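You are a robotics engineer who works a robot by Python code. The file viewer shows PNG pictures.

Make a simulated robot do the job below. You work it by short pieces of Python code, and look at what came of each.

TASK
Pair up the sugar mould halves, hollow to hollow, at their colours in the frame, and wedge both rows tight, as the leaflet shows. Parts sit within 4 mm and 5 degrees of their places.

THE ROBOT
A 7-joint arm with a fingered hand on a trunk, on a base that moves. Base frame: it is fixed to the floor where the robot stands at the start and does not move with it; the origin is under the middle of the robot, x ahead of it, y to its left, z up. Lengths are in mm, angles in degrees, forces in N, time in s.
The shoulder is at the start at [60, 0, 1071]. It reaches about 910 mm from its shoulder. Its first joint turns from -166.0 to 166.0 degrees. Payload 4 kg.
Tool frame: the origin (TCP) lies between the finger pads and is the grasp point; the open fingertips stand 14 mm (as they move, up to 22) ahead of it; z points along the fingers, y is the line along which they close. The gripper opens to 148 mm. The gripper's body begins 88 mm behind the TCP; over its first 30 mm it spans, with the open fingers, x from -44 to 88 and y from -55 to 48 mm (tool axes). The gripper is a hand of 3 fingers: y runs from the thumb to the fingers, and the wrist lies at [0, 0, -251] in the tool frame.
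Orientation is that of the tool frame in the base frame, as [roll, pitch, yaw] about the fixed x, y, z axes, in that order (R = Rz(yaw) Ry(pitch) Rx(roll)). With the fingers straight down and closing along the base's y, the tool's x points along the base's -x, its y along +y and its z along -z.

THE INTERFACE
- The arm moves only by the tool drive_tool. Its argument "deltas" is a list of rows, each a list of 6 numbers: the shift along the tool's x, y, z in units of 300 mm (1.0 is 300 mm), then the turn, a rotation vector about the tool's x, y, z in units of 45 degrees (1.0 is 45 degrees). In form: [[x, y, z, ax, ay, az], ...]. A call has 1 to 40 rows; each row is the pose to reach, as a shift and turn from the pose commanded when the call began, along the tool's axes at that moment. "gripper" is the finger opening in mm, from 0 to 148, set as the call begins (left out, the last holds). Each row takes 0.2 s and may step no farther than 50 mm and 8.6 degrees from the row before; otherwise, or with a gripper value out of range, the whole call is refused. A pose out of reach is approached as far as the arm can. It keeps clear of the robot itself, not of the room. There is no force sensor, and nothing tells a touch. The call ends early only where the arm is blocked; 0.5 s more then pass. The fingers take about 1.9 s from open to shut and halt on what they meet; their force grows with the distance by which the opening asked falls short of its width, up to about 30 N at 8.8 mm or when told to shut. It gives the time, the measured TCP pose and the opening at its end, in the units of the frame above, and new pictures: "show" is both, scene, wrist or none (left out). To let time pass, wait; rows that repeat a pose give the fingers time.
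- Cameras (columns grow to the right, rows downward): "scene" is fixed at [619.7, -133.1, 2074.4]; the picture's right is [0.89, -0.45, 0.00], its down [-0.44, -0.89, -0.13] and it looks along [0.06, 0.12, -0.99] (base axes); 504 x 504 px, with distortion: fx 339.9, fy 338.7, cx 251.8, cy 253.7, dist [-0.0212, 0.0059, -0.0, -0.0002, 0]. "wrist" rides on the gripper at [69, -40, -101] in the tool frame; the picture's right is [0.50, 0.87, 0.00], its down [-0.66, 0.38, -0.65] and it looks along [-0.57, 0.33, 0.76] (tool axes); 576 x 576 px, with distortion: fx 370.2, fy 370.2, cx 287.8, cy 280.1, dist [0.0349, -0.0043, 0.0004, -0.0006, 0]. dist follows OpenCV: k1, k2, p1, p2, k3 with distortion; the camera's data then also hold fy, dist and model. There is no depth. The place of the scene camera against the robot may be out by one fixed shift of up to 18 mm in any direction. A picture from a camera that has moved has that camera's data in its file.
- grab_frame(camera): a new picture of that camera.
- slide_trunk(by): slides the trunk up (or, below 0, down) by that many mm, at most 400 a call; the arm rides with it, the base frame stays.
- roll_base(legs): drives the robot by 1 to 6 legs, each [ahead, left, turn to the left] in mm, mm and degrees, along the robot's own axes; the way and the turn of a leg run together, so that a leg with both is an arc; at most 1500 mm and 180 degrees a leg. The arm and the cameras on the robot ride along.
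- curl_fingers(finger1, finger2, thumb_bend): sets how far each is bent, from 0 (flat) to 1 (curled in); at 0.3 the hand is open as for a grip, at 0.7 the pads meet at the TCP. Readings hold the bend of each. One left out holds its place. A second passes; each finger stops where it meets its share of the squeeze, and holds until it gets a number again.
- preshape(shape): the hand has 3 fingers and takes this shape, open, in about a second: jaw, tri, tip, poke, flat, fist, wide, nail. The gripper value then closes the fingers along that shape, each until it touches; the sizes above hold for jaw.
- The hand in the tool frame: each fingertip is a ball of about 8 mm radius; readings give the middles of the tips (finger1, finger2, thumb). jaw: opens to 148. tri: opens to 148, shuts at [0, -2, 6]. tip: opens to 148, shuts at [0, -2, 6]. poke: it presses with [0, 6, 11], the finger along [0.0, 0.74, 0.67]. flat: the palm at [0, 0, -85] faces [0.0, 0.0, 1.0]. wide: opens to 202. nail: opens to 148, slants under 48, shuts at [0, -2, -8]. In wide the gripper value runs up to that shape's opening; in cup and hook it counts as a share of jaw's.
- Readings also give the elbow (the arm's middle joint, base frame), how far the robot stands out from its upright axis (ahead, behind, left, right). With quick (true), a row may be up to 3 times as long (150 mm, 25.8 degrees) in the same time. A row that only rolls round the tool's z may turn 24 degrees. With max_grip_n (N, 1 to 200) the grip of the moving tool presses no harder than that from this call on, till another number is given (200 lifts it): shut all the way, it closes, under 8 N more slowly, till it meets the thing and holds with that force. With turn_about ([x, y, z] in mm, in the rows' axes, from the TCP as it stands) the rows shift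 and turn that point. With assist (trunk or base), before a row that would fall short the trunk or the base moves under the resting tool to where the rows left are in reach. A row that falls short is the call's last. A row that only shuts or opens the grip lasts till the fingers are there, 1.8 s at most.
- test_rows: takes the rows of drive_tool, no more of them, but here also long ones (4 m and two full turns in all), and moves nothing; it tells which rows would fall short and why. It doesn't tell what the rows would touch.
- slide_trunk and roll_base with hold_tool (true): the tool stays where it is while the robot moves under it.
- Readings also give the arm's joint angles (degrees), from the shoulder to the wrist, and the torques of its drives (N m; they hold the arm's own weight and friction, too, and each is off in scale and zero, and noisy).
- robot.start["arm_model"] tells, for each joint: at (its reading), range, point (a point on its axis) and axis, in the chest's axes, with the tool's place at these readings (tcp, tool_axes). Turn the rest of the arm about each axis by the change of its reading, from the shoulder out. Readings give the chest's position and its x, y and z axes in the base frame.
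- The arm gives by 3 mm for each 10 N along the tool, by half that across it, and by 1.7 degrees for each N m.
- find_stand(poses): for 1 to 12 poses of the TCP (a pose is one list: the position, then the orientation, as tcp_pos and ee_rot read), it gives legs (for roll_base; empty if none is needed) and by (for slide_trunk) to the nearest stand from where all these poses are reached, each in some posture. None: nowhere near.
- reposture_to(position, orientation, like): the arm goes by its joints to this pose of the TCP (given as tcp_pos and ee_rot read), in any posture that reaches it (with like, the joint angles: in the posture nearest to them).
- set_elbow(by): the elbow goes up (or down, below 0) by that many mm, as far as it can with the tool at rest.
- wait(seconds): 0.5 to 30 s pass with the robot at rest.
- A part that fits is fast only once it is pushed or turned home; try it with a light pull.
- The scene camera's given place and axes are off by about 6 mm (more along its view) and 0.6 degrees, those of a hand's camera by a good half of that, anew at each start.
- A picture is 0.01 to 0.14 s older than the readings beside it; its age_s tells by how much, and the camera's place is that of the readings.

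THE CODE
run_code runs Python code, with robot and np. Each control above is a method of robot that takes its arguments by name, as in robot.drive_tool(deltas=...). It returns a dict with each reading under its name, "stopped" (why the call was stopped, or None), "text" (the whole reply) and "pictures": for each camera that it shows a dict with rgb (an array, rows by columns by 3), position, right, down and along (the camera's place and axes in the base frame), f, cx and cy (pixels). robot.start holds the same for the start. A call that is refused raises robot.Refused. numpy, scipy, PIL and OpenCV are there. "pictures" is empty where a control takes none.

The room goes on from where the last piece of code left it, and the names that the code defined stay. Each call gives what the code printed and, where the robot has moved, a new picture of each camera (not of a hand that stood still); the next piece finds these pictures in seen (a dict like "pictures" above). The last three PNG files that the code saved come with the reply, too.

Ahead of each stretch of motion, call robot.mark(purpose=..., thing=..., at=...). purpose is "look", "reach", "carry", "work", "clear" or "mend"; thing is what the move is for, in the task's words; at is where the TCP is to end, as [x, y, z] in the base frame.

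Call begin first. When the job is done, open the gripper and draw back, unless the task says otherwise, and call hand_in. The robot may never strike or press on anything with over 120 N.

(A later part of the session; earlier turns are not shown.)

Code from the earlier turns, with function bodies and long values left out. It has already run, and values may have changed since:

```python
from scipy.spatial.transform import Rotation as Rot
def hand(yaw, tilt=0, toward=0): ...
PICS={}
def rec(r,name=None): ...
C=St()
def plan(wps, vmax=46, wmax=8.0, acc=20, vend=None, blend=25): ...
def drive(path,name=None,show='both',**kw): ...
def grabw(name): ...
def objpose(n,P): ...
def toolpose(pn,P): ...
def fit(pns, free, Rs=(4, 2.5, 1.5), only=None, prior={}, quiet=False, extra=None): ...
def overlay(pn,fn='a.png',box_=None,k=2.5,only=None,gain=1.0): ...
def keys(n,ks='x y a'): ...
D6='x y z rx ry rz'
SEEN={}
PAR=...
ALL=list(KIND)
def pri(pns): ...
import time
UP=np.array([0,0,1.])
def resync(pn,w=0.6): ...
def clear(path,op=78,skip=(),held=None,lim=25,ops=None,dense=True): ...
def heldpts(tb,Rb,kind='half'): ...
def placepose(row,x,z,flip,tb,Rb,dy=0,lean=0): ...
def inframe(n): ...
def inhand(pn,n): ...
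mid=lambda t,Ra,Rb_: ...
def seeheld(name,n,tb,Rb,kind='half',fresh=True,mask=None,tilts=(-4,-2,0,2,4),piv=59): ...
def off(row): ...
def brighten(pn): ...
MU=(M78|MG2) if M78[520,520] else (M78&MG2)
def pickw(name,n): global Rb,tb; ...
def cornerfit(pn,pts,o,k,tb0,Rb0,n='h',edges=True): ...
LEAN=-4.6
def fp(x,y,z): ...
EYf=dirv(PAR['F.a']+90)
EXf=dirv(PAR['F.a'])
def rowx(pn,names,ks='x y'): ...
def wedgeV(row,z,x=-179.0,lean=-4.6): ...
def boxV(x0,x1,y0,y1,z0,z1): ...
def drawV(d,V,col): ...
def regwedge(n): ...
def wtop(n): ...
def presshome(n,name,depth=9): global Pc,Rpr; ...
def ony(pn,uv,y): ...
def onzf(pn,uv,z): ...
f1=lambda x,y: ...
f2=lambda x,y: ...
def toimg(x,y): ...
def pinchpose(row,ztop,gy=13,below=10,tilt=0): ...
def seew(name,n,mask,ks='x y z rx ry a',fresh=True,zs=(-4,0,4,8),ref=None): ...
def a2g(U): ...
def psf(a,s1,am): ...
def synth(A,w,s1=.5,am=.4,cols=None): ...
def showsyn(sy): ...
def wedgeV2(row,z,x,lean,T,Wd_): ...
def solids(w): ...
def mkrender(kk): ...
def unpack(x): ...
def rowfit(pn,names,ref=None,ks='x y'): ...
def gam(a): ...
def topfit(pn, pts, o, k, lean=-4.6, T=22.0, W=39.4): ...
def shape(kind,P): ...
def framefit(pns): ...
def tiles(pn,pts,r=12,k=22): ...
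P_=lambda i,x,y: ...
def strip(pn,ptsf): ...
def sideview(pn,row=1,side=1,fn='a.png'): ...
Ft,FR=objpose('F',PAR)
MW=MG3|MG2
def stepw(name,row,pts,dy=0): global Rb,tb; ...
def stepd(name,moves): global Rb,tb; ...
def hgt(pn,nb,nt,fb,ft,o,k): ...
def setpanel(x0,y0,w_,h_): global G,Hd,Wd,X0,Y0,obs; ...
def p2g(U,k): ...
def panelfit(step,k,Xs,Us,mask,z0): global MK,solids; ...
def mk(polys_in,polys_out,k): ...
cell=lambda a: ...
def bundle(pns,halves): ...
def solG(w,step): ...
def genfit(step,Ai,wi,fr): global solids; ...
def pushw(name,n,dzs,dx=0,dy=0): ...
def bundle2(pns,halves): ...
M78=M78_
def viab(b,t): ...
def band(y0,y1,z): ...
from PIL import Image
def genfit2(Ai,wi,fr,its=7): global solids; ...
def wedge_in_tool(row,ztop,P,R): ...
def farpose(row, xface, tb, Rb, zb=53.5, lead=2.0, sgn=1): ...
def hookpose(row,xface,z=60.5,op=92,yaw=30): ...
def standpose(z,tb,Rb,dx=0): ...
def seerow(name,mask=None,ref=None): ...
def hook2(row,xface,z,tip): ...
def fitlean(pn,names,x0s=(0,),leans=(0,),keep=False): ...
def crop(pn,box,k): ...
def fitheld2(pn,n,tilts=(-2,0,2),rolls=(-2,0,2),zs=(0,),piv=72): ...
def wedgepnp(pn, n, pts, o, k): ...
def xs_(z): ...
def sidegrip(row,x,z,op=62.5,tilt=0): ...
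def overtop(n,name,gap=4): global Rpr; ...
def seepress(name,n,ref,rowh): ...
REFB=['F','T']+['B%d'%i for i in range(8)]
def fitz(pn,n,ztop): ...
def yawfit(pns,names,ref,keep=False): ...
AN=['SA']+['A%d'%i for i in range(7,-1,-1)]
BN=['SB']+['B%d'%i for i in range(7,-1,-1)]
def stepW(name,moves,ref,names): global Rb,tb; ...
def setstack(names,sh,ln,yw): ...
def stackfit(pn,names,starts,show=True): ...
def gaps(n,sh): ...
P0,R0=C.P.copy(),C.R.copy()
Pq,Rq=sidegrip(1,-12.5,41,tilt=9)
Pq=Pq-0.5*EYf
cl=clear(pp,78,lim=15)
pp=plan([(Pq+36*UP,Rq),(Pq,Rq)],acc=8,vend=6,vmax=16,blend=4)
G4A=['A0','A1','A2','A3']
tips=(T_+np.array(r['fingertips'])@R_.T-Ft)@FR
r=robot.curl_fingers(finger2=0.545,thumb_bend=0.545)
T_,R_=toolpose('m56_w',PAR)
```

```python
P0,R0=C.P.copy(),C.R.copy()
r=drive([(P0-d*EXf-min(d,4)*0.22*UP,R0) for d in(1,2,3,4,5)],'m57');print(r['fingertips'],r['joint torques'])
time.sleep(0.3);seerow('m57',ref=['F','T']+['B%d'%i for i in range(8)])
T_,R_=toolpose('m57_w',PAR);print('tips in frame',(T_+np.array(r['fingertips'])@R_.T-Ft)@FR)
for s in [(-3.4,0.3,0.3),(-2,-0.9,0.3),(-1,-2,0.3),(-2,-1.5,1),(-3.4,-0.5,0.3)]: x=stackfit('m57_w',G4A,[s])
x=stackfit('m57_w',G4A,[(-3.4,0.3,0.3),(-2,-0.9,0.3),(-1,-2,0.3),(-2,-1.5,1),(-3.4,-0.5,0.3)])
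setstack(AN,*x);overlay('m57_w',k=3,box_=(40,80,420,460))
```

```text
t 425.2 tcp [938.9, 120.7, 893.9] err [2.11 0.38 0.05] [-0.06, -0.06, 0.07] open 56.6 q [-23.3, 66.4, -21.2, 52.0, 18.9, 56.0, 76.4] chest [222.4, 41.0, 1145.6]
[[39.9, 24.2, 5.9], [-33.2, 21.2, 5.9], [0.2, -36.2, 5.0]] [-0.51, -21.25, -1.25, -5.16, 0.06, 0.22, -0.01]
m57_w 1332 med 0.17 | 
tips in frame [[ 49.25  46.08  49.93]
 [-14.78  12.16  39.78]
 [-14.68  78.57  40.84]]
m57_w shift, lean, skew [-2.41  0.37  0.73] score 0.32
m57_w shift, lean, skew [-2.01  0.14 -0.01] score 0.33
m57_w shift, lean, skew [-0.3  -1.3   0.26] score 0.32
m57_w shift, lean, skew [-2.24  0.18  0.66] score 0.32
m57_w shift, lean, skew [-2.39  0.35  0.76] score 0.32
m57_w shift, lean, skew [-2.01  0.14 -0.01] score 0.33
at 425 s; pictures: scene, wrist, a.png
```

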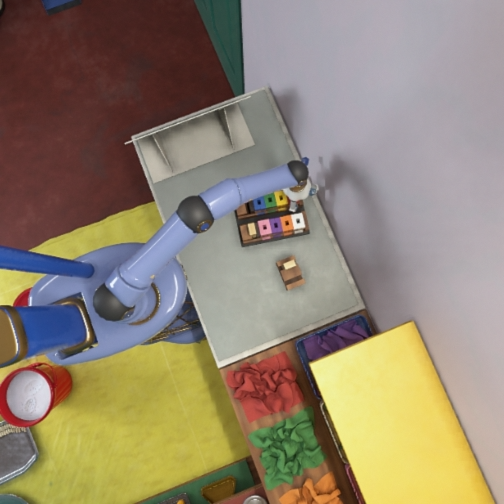

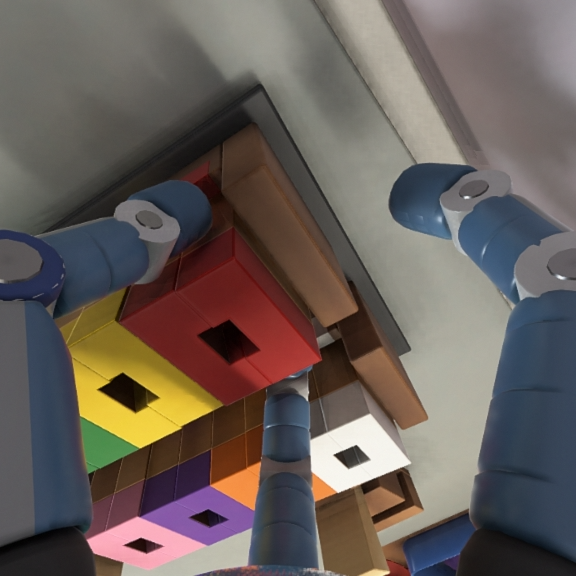

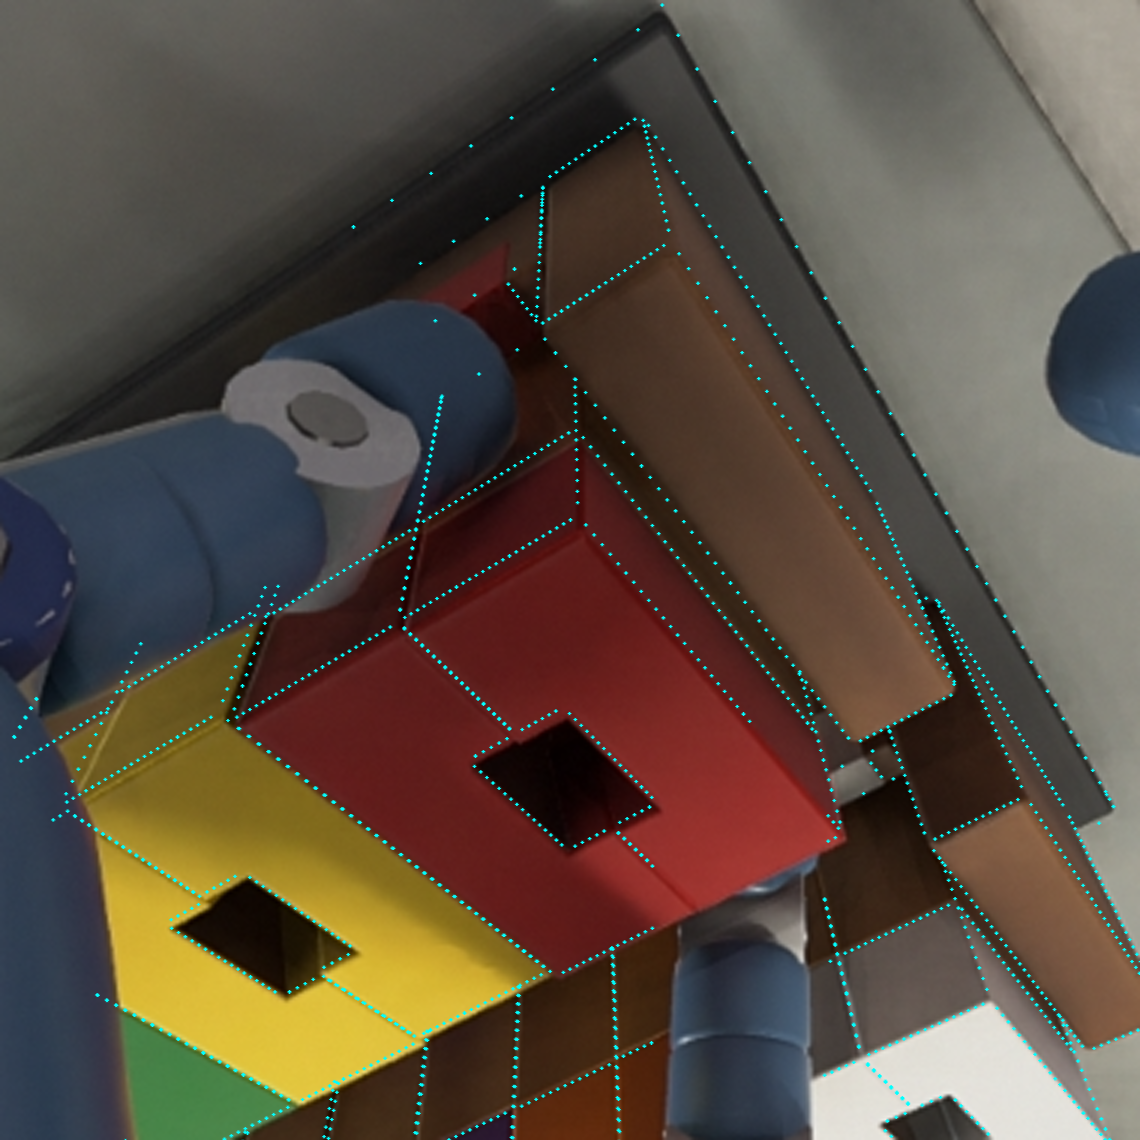

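```python
setstack(AN,0,0,0)
def regonly(pn,ref):
    for k in D6.split(): PAR[pn+'.'+k]=0.
    SEEN[pn]=list(ALL);pr={k:(0,v[1]*1.5) for k,v in pri([pn]).items()}
    fit([pn],keys(pn,D6),Rs=(8,4,2,1.5),prior=pr,only=ref,quiet=True);return np.array([PAR[k] for k in keys(pn,D6)])
vB=regonly('m55_w',REFB);vA=regonly('m55_w',list(ALL));print(vB,vA)
stackfit('m55_w',G4A,[(-0.3,0,0)]);setstack(AN,0,0,0)
def regdiff(pn):
    v=regonly(pn,REFB)
    for k,x in zip(keys(pn,D6),v+vA-vB): PAR[k]=x
regdiff('m56_w');stackfit('m56_w',G4A,[(-0.3,0,0)])
regdiff('m57_w')
for s in [(-2.4,0.3,0.3),(-1.5,-0.6,0.3),(-.5,-1.5,0.3),(-2,0,1)]: x=stackfit('m57_w',G4A,[s])
x=stackfit('m57_w',G4A,[(-2.4,0.3,0.3),(-1.5,-0.6,0.3),(-.5,-1.5,0.3),(-2,0,1)])
setstack(AN,*x);overlay('m57_w',k=3,box_=(40,80,420,460))
```

```text
[-0.15 -0.74 -1.83  0.11  0.04 -0.07] [ 0.01 -0.42 -1.87  0.06  0.06 -0.07]
m55_w shift, lean, skew [-0.49  0.49  0.25] score 0.63
m56_w shift, lean, skew [-0.7   0.61  0.33] score 0.52
m57_w shift, lean, skew [-2.38  0.42  0.68] score 0.35
m57_w shift, lean, skew [-3.19  1.21  0.34] score 0.35
m57_w shift, lean, skew [ 0.45 -1.81 -0.1 ] score 0.39
m57_w shift, lean, skew [-2.61  0.67  0.62] score 0.35
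m57_w shift, lean, skew [ 0.45 -1.81 -0.1 ] score 0.39
at 425 s; pictures: a.png
```

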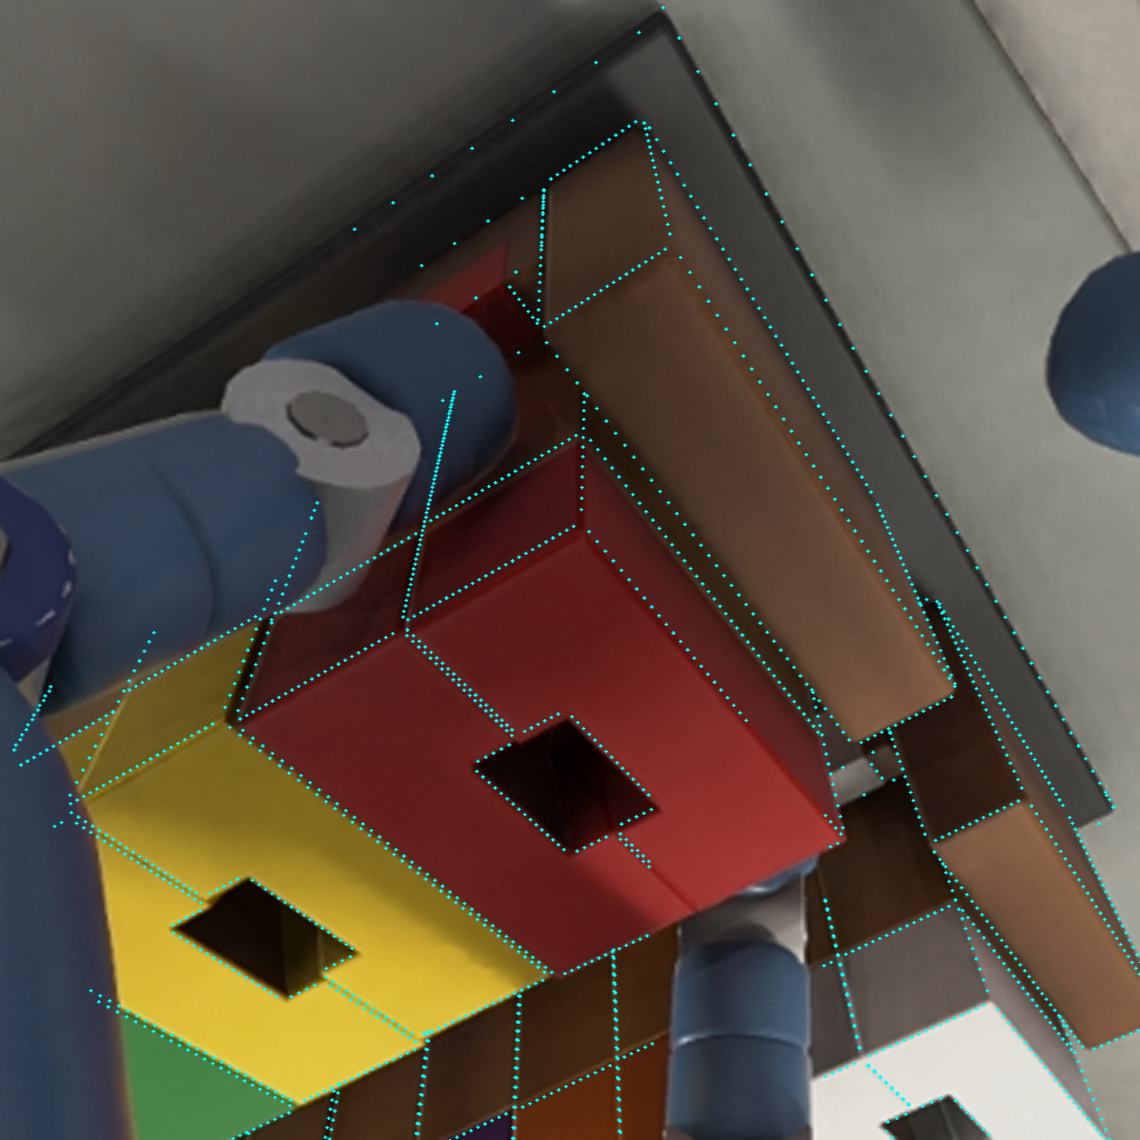

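```python
P0,R0=C.P.copy(),C.R.copy()
r=drive([(P0-d*EXf,R0) for d in(0.6,1.25)],'m58');print(r['fingertips'],r['joint torques'])
time.sleep(0.3);grabw('m58');PICS['m58_w']['mask']=M78;regdiff('m58_w')
T_,R_=toolpose('m58_w',PAR);print('tips in frame',(T_+np.array(r['fingertips'])@R_.T-Ft)@FR)
for s in [(-3.4,0.3,0.3),(-2.2,-0.6,0.3),(-1,-1.5,0.3)]: x=stackfit('m58_w',G4A,[s])
yawfit(['m58_w'],AN[4:],REFB);yawfit(['m56_w'],AN[4:],REFB)
M=Image.new('RGB',(1520,1000))
for i,k in enumerate(['m56_w','m58_w']): M.paste(crop(k,(60,200,250,450),4),(i*760,0))
M.save('a.png')
```

```text
t 425.8 tcp [937.0, 121.5, 893.1] err [ 1.41  0.85 -0.75] [-0.06, -0.06, 0.07] open 56.8 q [-23.5, 65.8, -21.2, 53.2, 18.9, 55.4, 76.2] chest [222.6, 41.1, 1145.6]
[[39.9, 24.2, 5.9], [-33.5, 20.1, 6.1], [0.2, -36.2, 5.0]] [0.08, -21.73, -1.93, -5.25, -0.18, 0.3, -0.04]
tips in frame [[ 47.09  46.27  50.05]
 [-17.71  13.15  39.6 ]
 [-16.84  78.76  40.96]]
m58_w shift, lean, skew [-4.76  0.99  0.76] score 0.32
m58_w shift, lean, skew [-0.69 -2.32  0.29] score 0.43
m58_w shift, lean, skew [-0.7  -2.31  0.29] score 0.43
A4 [-89.55, 45.73] -0.41 | A3 [-71.07, 46.07] 4.27 | A2 [-53.25, 46.74] -1.36 | A1 [-33.58, 45.69] -1.53 | A0 [-10.91, 47.15] 1.35 | 
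A4 [-90.07, 46.12] 0.16 | A3 [-70.02, 46.05] 0.04 | A2 [-50.08, 47.03] 0.34 | A1 [-30.11, 45.98] 0.36 | A0 [-10.49, 46.45] 0.69 |
at 426 s; pictures: scene, wrist, a.png
```

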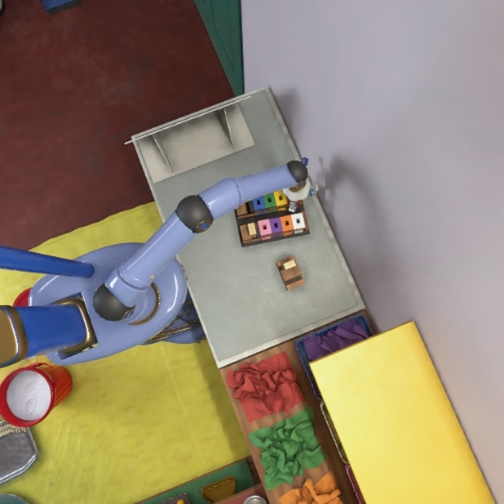

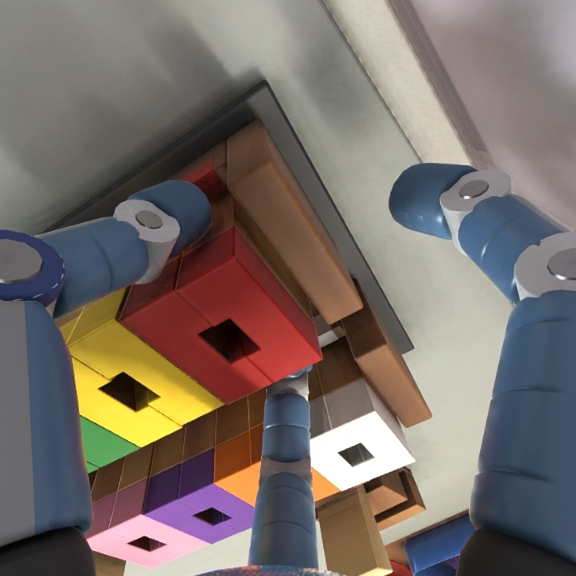

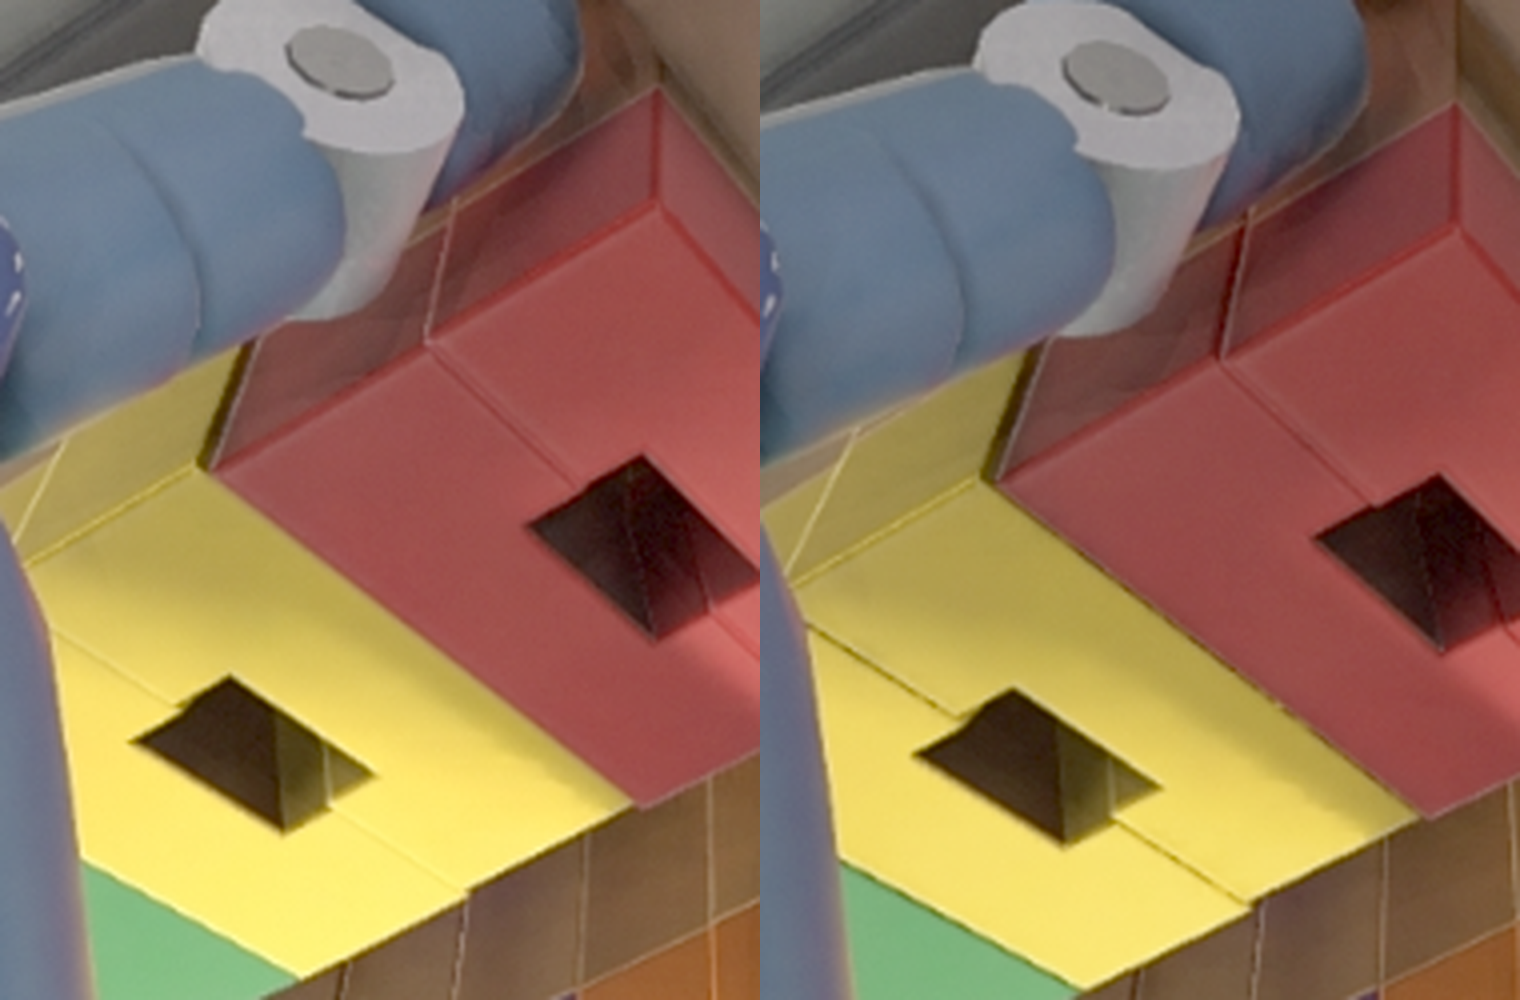

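```python
setstack(AN,-2,0,0)
P0,R0=C.P.copy(),C.R.copy()
t,Ro=objpose('WB',PAR);Rg=hand(PAR['T.a']-90);Pg=t+Ro@[0,0,68]-Rg@[0,14,6]
pp=[(P0+0.6*EXf,R0),(P0+1.2*EXf+1*UP,R0),(P0+5*UP+1.8*EXf+0.5*EYf,R0),(P0+18*UP+2*EXf+1*EYf,R0)]
sv=(C.P,C.R);C.P,C.R=pp[-1]
pp+=plan([(P0+62*UP,R0),(Pg+46*UP,Rg),(Pg,Rg)],acc=22,vend=9,vmax=44,blend=18)
C.P,C.R=sv
cl=clear(pp[2:],76,lim=14,dense=False);print(len(pp),cl)
assert min([v[0] for v in cl.values()]+[9])>3
robot.mark(purpose='reach',thing='wedge (from its stand)',at=Pg.round().tolist())
r=drive(pp,'m59',gripper=76);print(r['fingertips'],r['bend'])
time.sleep(0.3)
seew('m59','WB',MU,zs=(-1.5,0,1.5),ref=REFB);resync('m59_w',0.8)
t_,R_=inhand('m59_w','WB');print('grip',t_+R_@[0,0,68],R_)
overlay('m59_w',k=2)
```

```text
14 {'wall': (12.6, 'f1', 1), 'F': (8.6, 'f2', 0), 'A0': (3.5, 'f2', 1), 'A1': (3.5, 'f2', 1), 'B0': (9.0, 'f2', 0), 'B1': (6.8, 'f2', 0), 'B2': (8.3, 'f2', 0), 'WB': (11.0, 'f1', 10)}
t 429.8 tcp [790.6, -73.0, 914.6] err [-0.42  0.09  2.49] [-0.0, 0.0, 0.1] open 76.3 q [-9.6, 46.4, -23.6, 89.5, 22.7, 48.7, 67.0] chest [222.3, 41.0, 1145.6]
[[39.9, 24.2, 5.9], [-40.8, 23.2, 6.0], [-0.5, -46.3, 5.7]] [0.49, 0.5, 0.49]
WB 0.76 {'pos': [-84.94, -189.96, -6.49], 'yaw': -79.59, 'lean_x': 0.98, 'lean_y': -3.13} top 73.38 seen tcp [791.02 -73.14 914.11] cmd [791.02 -73.09 912.11]
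cmd error [-0.01 -0.05  2.  ] [-0.0, 0.01, 0.17]
grip [ 0.76 15.59  8.16] [[ 0.   -1.    0.01]
 [-1.   -0.    0.06]
 [-0.06 -0.01 -1.  ]]
at 430 s; pictures: scene, wrist, a.png
```

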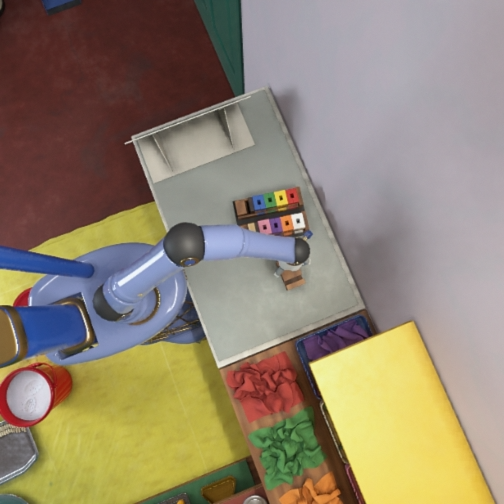

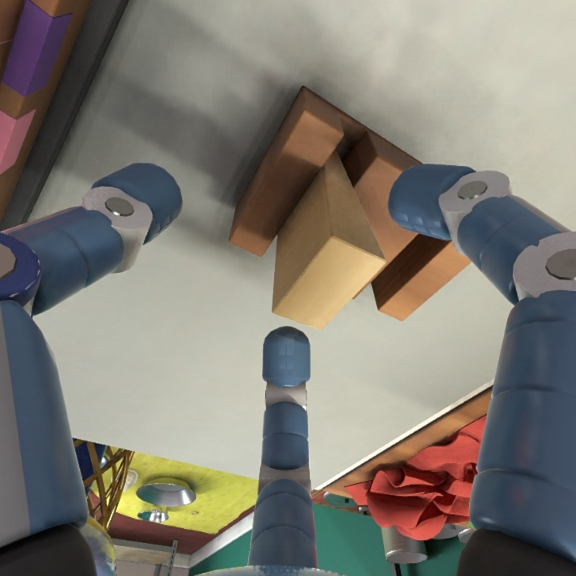

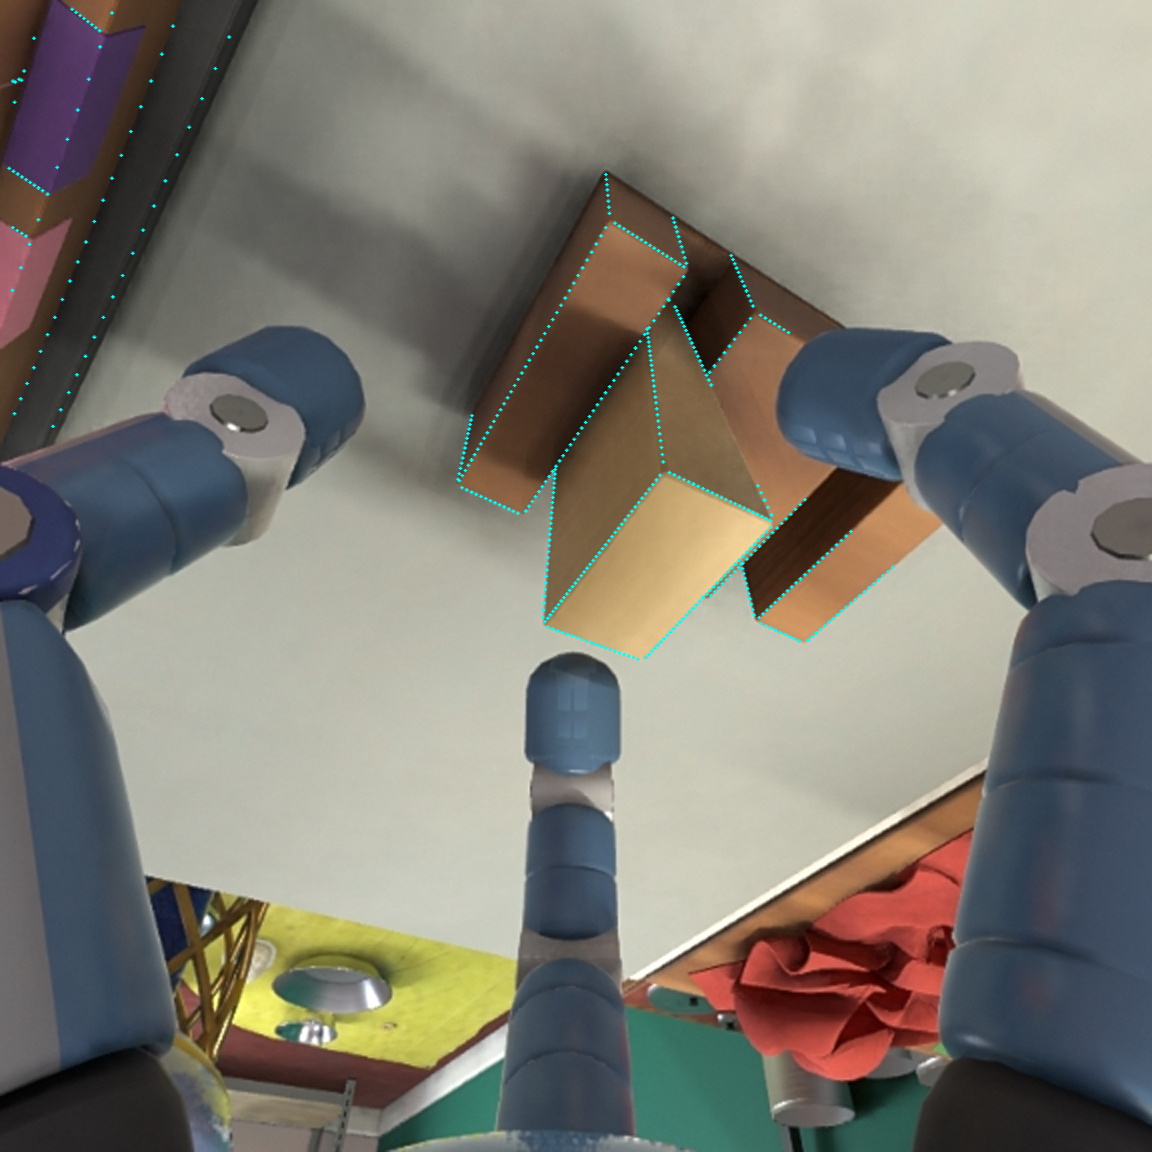

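```python
r=drive([(C.P+C.R@[0.7,1.0,2.0],C.R)],gripper=60)
r=drive([(C.P,C.R)],gripper=41,max_grip_n=12);print(r['fingertips'],r['bend']);time.sleep(0.5)
seew('m60','WB',MW,zs=(0,),ref=REFB);resync('m60_w',0.5)
tb,Rb=inhand('m60_w','WB');print('grip',tb+Rb@[0,0,68])
ALL.remove('WB')
P0,R0=C.P.copy(),C.R.copy();ax=(R0@Rb)[:,2];ax=(ax+UP)/2
Ps,Rs_=placepose(1,-186,68,True,tb,Rb,lean=-5.3)
Pm,Rm_=placepose(-1,-135,108,True,tb,Rb,lean=-5.3)
pp=plan([(P0+48*ax,R0),(P0+100*UP+40*EYf-14*EXf,mid(.3,R0,Rs_)),(Pm,mid(.75,R0,Rs_)),(Ps+26*UP-2*EXf,Rs_),(Ps,Rs_)],acc=13,vend=9,vmax=44,wmax=8.3,blend=14)
cl=clear(pp[2:],48,held=heldpts(tb,Rb,'wedge'),lim=20);print(len(pp),clear(pp[2:],48,held=heldpts(tb,Rb,'wedge'),lim=20,dense=False),{k:v for k,v in cl.items() if k!='T'})
assert min([v[0] for k,v in cl.items() if k!='T']+[9])>5
robot.mark(purpose='carry',thing='wedge (into the red row)',at=placepose(1,-181.5,27,True,tb,Rb,lean=LEAN)[0].round().tolist())
r=drive(pp,'m61');print(r['fingertips']);time.sleep(0.4)
tb,Rb=seeheld('m61','h',tb,Rb,kind='wedge',mask=MW,piv=68,tilts=(-3,-1,1,3));resync('m61_w',0.5)
overlay('m61_w',k=2)
ALL.append('h');yawfit(['m61_w'],AN,REFB);yawfit(['m61_w'],BN,['F','T']);ALL.remove('h')
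```

```text
t 430.5 tcp [791.2, -75.1, 911.4] err [-0.43 -0.91 -0.31] [-0.01, -0.11, -0.04] open 63.2 q [-9.4, 46.7, -23.5, 89.3, 22.8, 48.5, 66.9] chest [222.2, 41.0, 1145.6]
t 431.8 tcp [791.4, -75.1, 911.3] err [-0.23 -0.91 -0.41] [-0.01, -0.11, -0.04] open 40.4 q [-9.4, 46.8, -23.5, 89.3, 22.8, 48.5, 66.9] chest [222.2, 41.0, 1145.6]
[[26.8, 13.5, 6.9], [-25.7, 14.0, 6.4], [0.3, -27.3, 5.7]] [0.58, 0.58, 0.59]
WB 0.76 {'pos': [-84.08, -192.69, -6.71], 'yaw': -79.53, 'lean_x': 0.27, 'lean_y': 0.03} top 73.28 seen tcp [791.87 -74.46 911.9 ] cmd [791.63 -74.19 911.71]
cmd error [ 0.25 -0.28  0.19] [-0.04, -0.06, 0.06]
grip [-0.02 13.35  6.08]
15 {'F': (17.9, 'held', 12), 'A7': (19.5, 'held', 12), 'SA': (10.2, 'held', 12), 'WA': (11.7, 'held', 8)} {'F': (17.9, 'held', 12), 'A7': (19.5, 'held', 12), 'SA': (10.2, 'held', 12), 'WA': (10.6, 'held', 9)}
t 435.5 tcp [737.1, 175.6, 983.5] err [-0.05 -0.29 -1.56] [0.04, -0.17, 0.04] open 40.8 q [-31.8, 28.6, -9.6, 104.1, 2.8, 42.9, 31.5] chest [222.2, 41.0, 1145.6]
[[25.9, 14.5, 6.0], [-25.0, 13.5, 6.0], [0.1, -27.5, 5.8]]
m61_w 1283 med 0.21 | 
score 0.68 (0.68) moved 0.6 mm 1.2 deg in tool: bottom [-0.26 12.09 73.95] grip [-0.18 12.81  5.96]
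{'x': -1.04, 'y': 0.51, 'z': -0.28, 'rx': -0.06, 'ry': 0.02, 'rz': -0.04} {'pos': [-188.12, 47.06, 66.22], 'yaw': -1.03, 'lean_x': -4.89, 'lean_y': -0.27}
cmd error [-1.09  0.22 -1.84] [-0.02, -0.15, -0.0]
SA [-169.53, 47.47] -0.19 | A7 [-151.58, 46.84] 0.4 | A6 [-132.09, 47.24] 0.81 | A5 [-111.8, 46.88] -0.28 | A4 [-92.35, 46.48] 0.95 | A3 [-72.25, 46.24] 0.36 | A2 - | A1 - | A0 - | 
SB [-166.94, -44.82] 3.06 | B7 - | B6 [-130.87, -46.58] 0.28 | B5 [-110.83, -47.46] 0.49 | B4 [-90.78, -47.72] -0.06 | B3 [-70.81, -47.96] 0.01 | B2 [-50.84, -47.45] 1.28 | B1 [-30.68, -47.43] 0.3 | B0 [-10.37, -47.72] -0.53 |
at 435 s; pictures: scene, wrist, a.png
```

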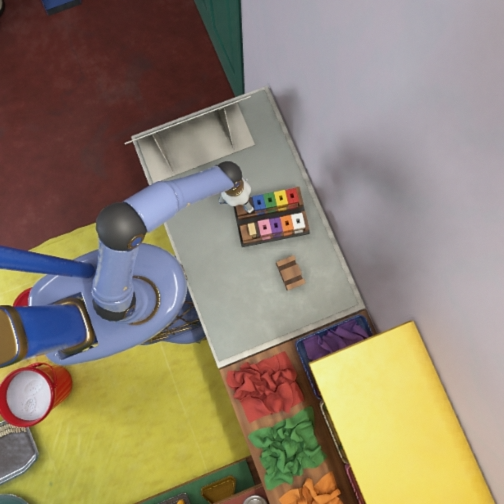

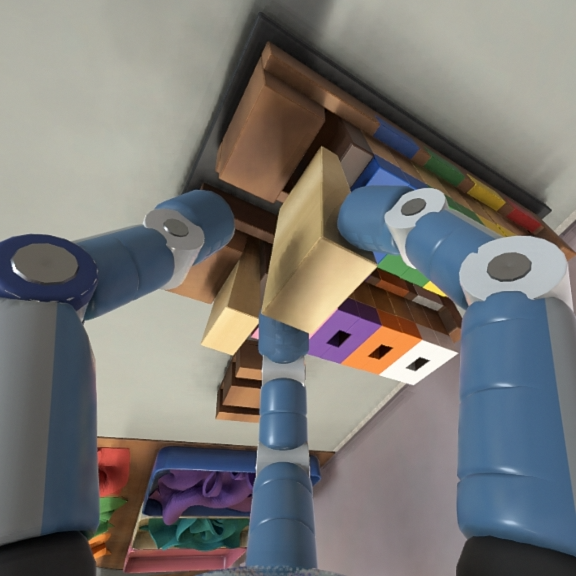

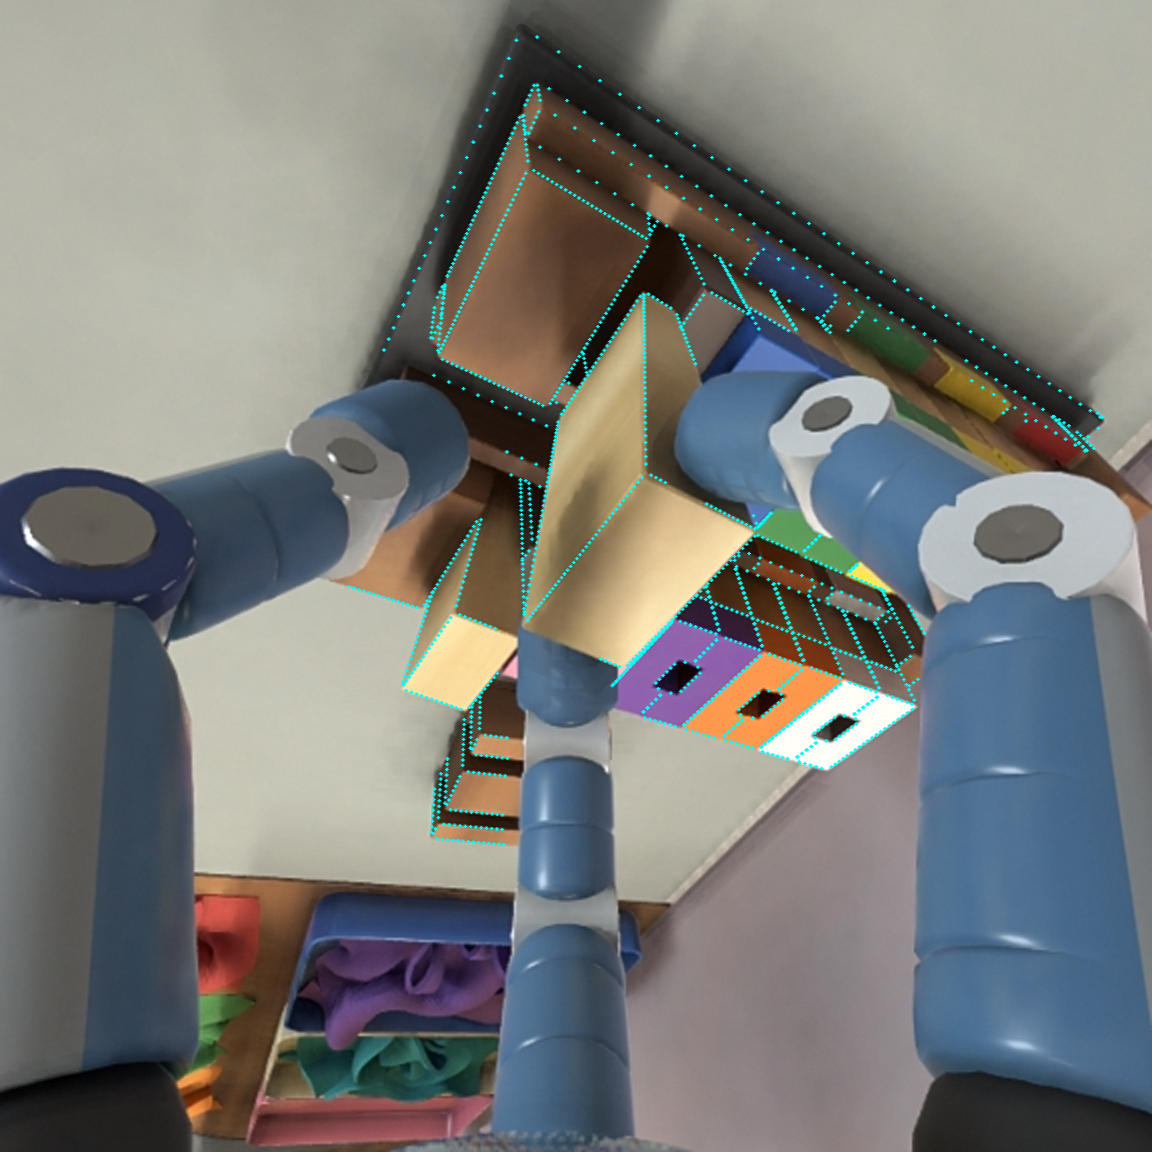

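```python
import inspect
print(ALL)
for n in AN+['WA','SB']: print(n,inframe(n))
print(inframe('h'))
pts=[(-186,60),(-185.5,52),(-185,44),(-184.5,39),(-184.2,36)]
path=[placepose(1,x,z,True,tb,Rb,lean=-5.3) for x,z in pts]
for p,R in path: print(p, np.degrees(Rot.from_matrix(R@C.R.T).as_rotvec()))
print(clear(path,op=41))
overlay('m61_w',k=2)
```

```text
['F', 'T', 'A0', 'A1', 'A2', 'A3', 'A4', 'A5', 'A6', 'A7', 'B0', 'B1', 'B2', 'B3', 'B4', 'B5', 'B6', 'B7', 'SB', 'SA', 'WA']
SA {'pos': [-169.0, 47.39, 0.0], 'yaw': 0.0, 'lean_x': 0.0, 'lean_y': 0.0}
A7 {'pos': [-152.0, 46.85, 0.0], 'yaw': 0.0, 'lean_x': 0.0, 'lean_y': 0.0}
A6 {'pos': [-132.0, 46.6, 0.0], 'yaw': 0.0, 'lean_x': 0.0, 'lean_y': 0.0}
A5 {'pos': [-112.0, 47.09, 0.0], 'yaw': 0.0, 'lean_x': 0.0, 'lean_y': 0.0}
A4 {'pos': [-92.0, 46.73, 0.0], 'yaw': 0.0, 'lean_x': 0.0, 'lean_y': 0.0}
A3 {'pos': [-72.0, 46.86, 0.0], 'yaw': 0.0, 'lean_x': 0.0, 'lean_y': 0.0}
A2 {'pos': [-52.0, 47.8, 0.0], 'yaw': 0.0, 'lean_x': 0.0, 'lean_y': 0.0}
A1 {'pos': [-32.0, 46.47, 0.0], 'yaw': 0.0, 'lean_x': 0.0, 'lean_y': 0.0}
A0 {'pos': [-12.0, 46.58, 0.0], 'yaw': 0.0, 'lean_x': 0.0, 'lean_y': 0.0}
WA {'pos': [-180.08, -46.45, 12.41], 'yaw': -0.69, 'lean_x': -4.71, 'lean_y': -1.14}
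SB {'pos': [-167.8, -46.5, 0.0], 'yaw': 0.1, 'lean_x': 0.0, 'lean_y': 0.0}
{'pos': [-188.12, 47.06, 66.22], 'yaw': -1.03, 'lean_x': -4.89, 'lean_y': -0.27}
[737.61 175.72 976.86] [-0.47 -0.37  1.  ]
[738.1  175.58 968.86] [-0.47 -0.37  1.  ]
[738.58 175.45 960.86] [-0.47 -0.37  1.  ]
[739.06 175.31 955.86] [-0.47 -0.37  1.  ]
[739.35 175.23 952.86] [-0.47 -0.37  1.  ]
{}
at 435 s; pictures: a.png
```

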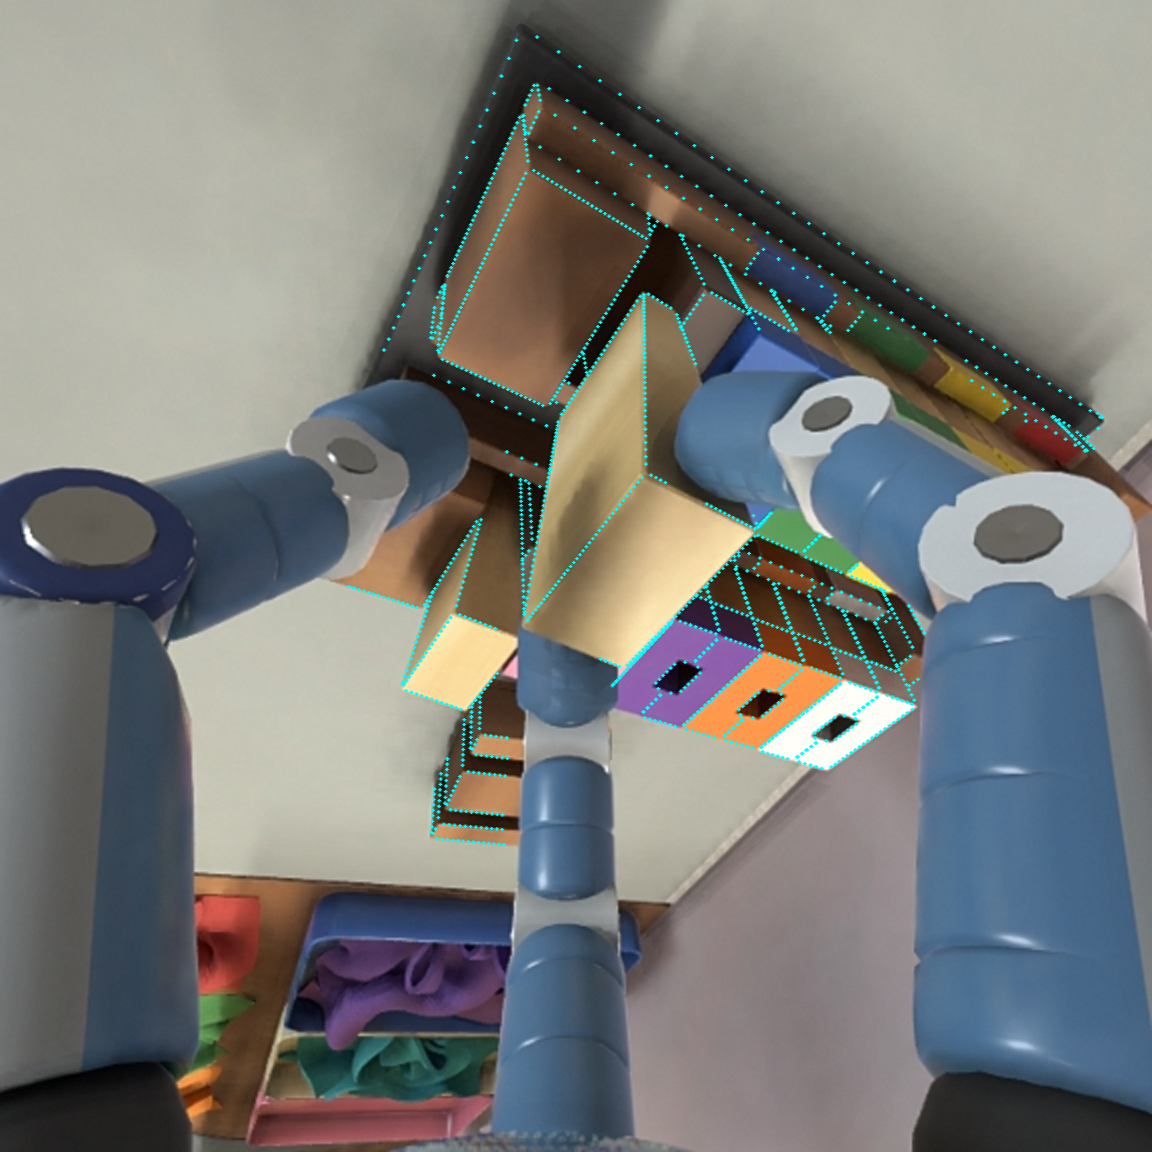

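```python
pts=[(-186,61),(-185.2,54),(-184.8,48),(-184.5,44)]
path=[placepose(1,x,z,True,tb,Rb,lean=-5.3) for x,z in pts]
robot.mark(purpose='carry',thing='wedge (into the red row)',at=placepose(1,-183.8,34,True,tb,Rb,lean=-5.3)[0].round().tolist())
r=drive(path,'m62');print(r['fingertips'],r['joint torques']);time.sleep(0.5)
tb,Rb=seeheld('m62','h',tb,Rb,kind='wedge',mask=MW,piv=68,tilts=(-1,0,1));print('top',FR.T@(wtop('h')-Ft))
T_,R_=toolpose('m62_w',PAR);print('err',FR.T@(T_-C.P))
gaps('h',-2.0)
overlay('m62_w',k=4,box_=(200,100,500,380))
```

```text
t 436.8 tcp [738.8, 177.1, 960.5] err [-0.26  1.79 -0.36] [-0.04, 0.12, -0.16] open 40.7 q [-31.9, 31.4, -9.4, 104.5, 2.4, 39.7, 31.3] chest [222.2, 41.0, 1145.6]
[[25.2, 13.8, 5.9], [-25.9, 16.0, 6.5], [0.1, -27.5, 5.8]] [-0.05, -15.97, -0.41, -5.2, -0.05, -0.06, -0.01]
m62_w 1326 med 0.20 | 
score 0.72 (0.72) moved 1.0 mm 0.9 deg in tool: bottom [-0.37 13.5  74.52] grip [-0.71 13.48  6.52]
{'x': -0.23, 'y': -0.2, 'z': -1.15, 'rx': -0.11, 'ry': -0.02, 'rz': 0.09} {'pos': [-184.01, 48.05, 42.05], 'yaw': 0.52, 'lean_x': -5.85, 'lean_y': -0.19}
top [-192.18   47.78  121.63]
err [-0.9   1.4  -1.51]
gaps: block edge 0.95, block at foot 1.12, spacer at foot 2.84, spacer top 3.20
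at 437 s; pictures: scene, wrist, a.png
```

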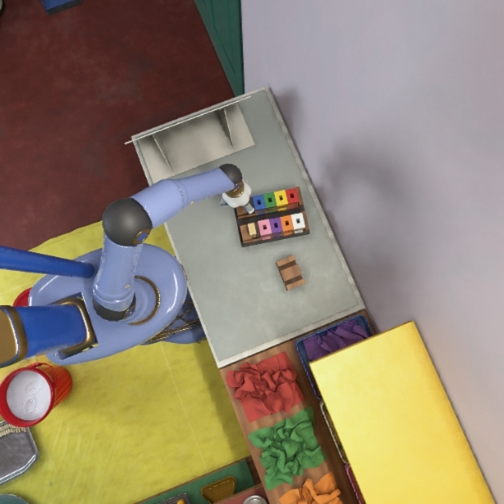

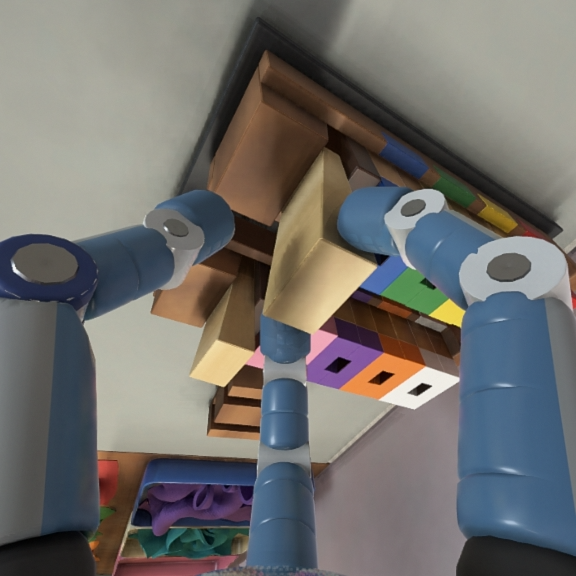

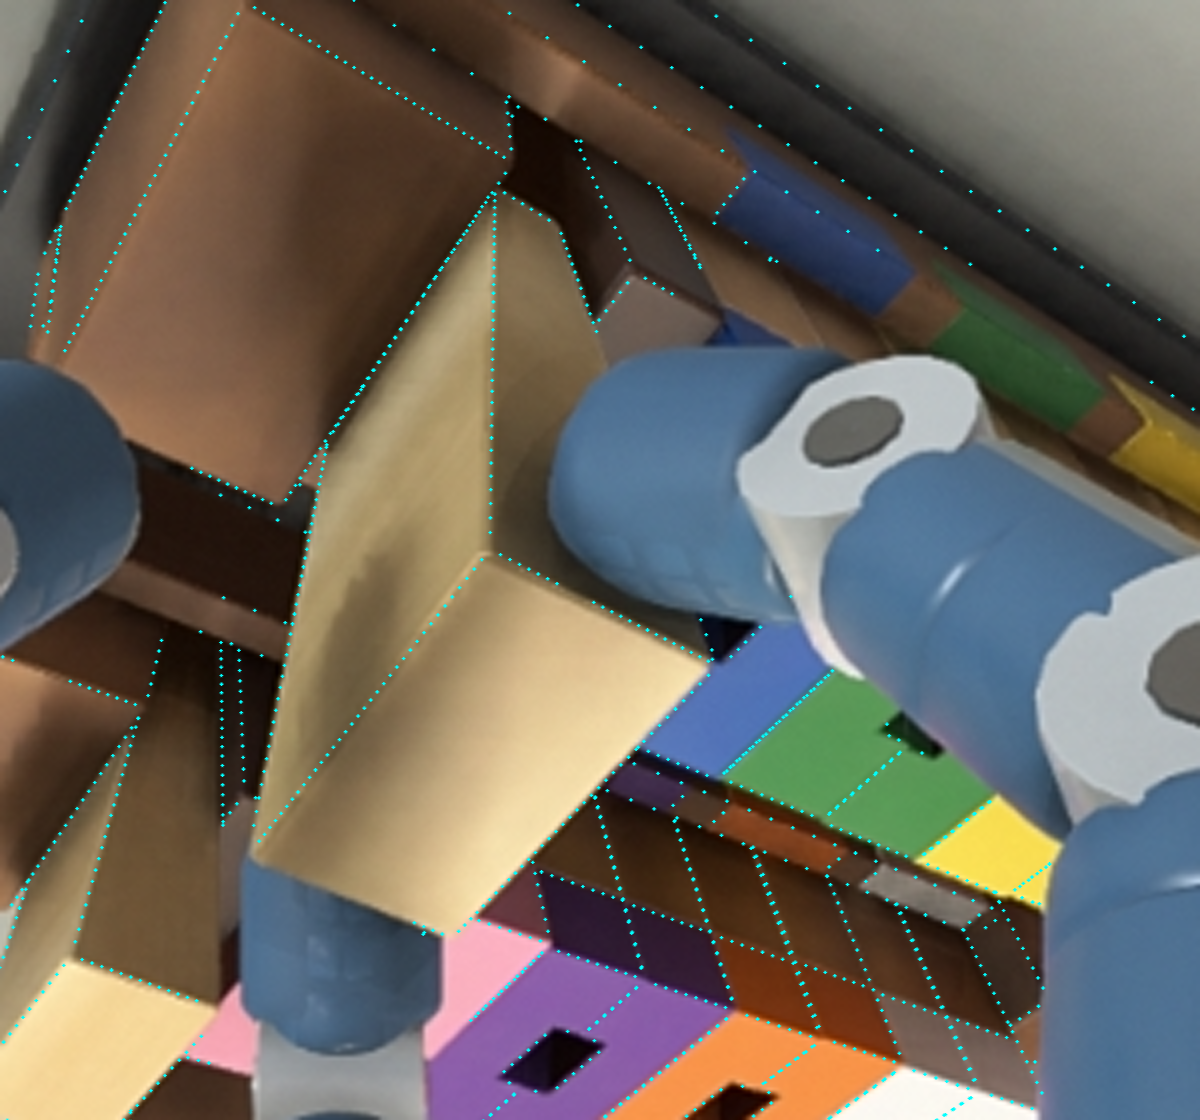

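```python
stepW('m63',[(0,-0.5,-3),(-0.2,-0.9,-6)],REFB,AN[:6]);gaps('h',-2.0)
```

```text
t 437.7 tcp [739.6, 173.9, 953.5] err [ 0.98 -0.6  -1.36] [-0.04, 0.12, -0.16] open 40.6 q [-31.6, 31.9, -9.3, 104.8, 2.6, 38.8, 30.9] chest [222.4, 41.0, 1145.6]
[[25.2, 13.8, 5.9], [-25.1, 15.1, 5.9], [0.1, -27.5, 5.8]] [-0.61, -15.51, -0.31, -5.07, -0.02, -0.06, 0.03]
m63_w 1338 med 0.20 | 
score 0.72 (0.72) moved 0.1 mm 0.1 deg in tool: bottom [-0.25 13.53 74.5 ] grip [-0.65 13.43  7.5 ]
{'x': -0.78, 'y': 0.74, 'z': 0.06, 'rx': -0.12, 'ry': -0.01, 'rz': 0.09} {'pos': [-183.15, 46.05, 36.28], 'yaw': 0.5, 'lean_x': -5.91, 'lean_y': -0.24}
top [-191.4    45.72  115.85]
err [ 0.15  0.19 -1.31]
SA [-170.41, 47.84] -2.62 | A7 [-151.95, 46.53] -0.79 | A6 [-132.3, 46.29] 1.16 | A5 [-112.15, 46.67] 0.44 | A4 [-92.19, 46.25] 0.41 | A3 [-72.29, 46.1] 0.49 | 
gaps: block edge 0.72, block at foot 1.03, spacer at foot 1.98, spacer top 2.49
at 438 s; pictures: scene, wrist, a.png
```

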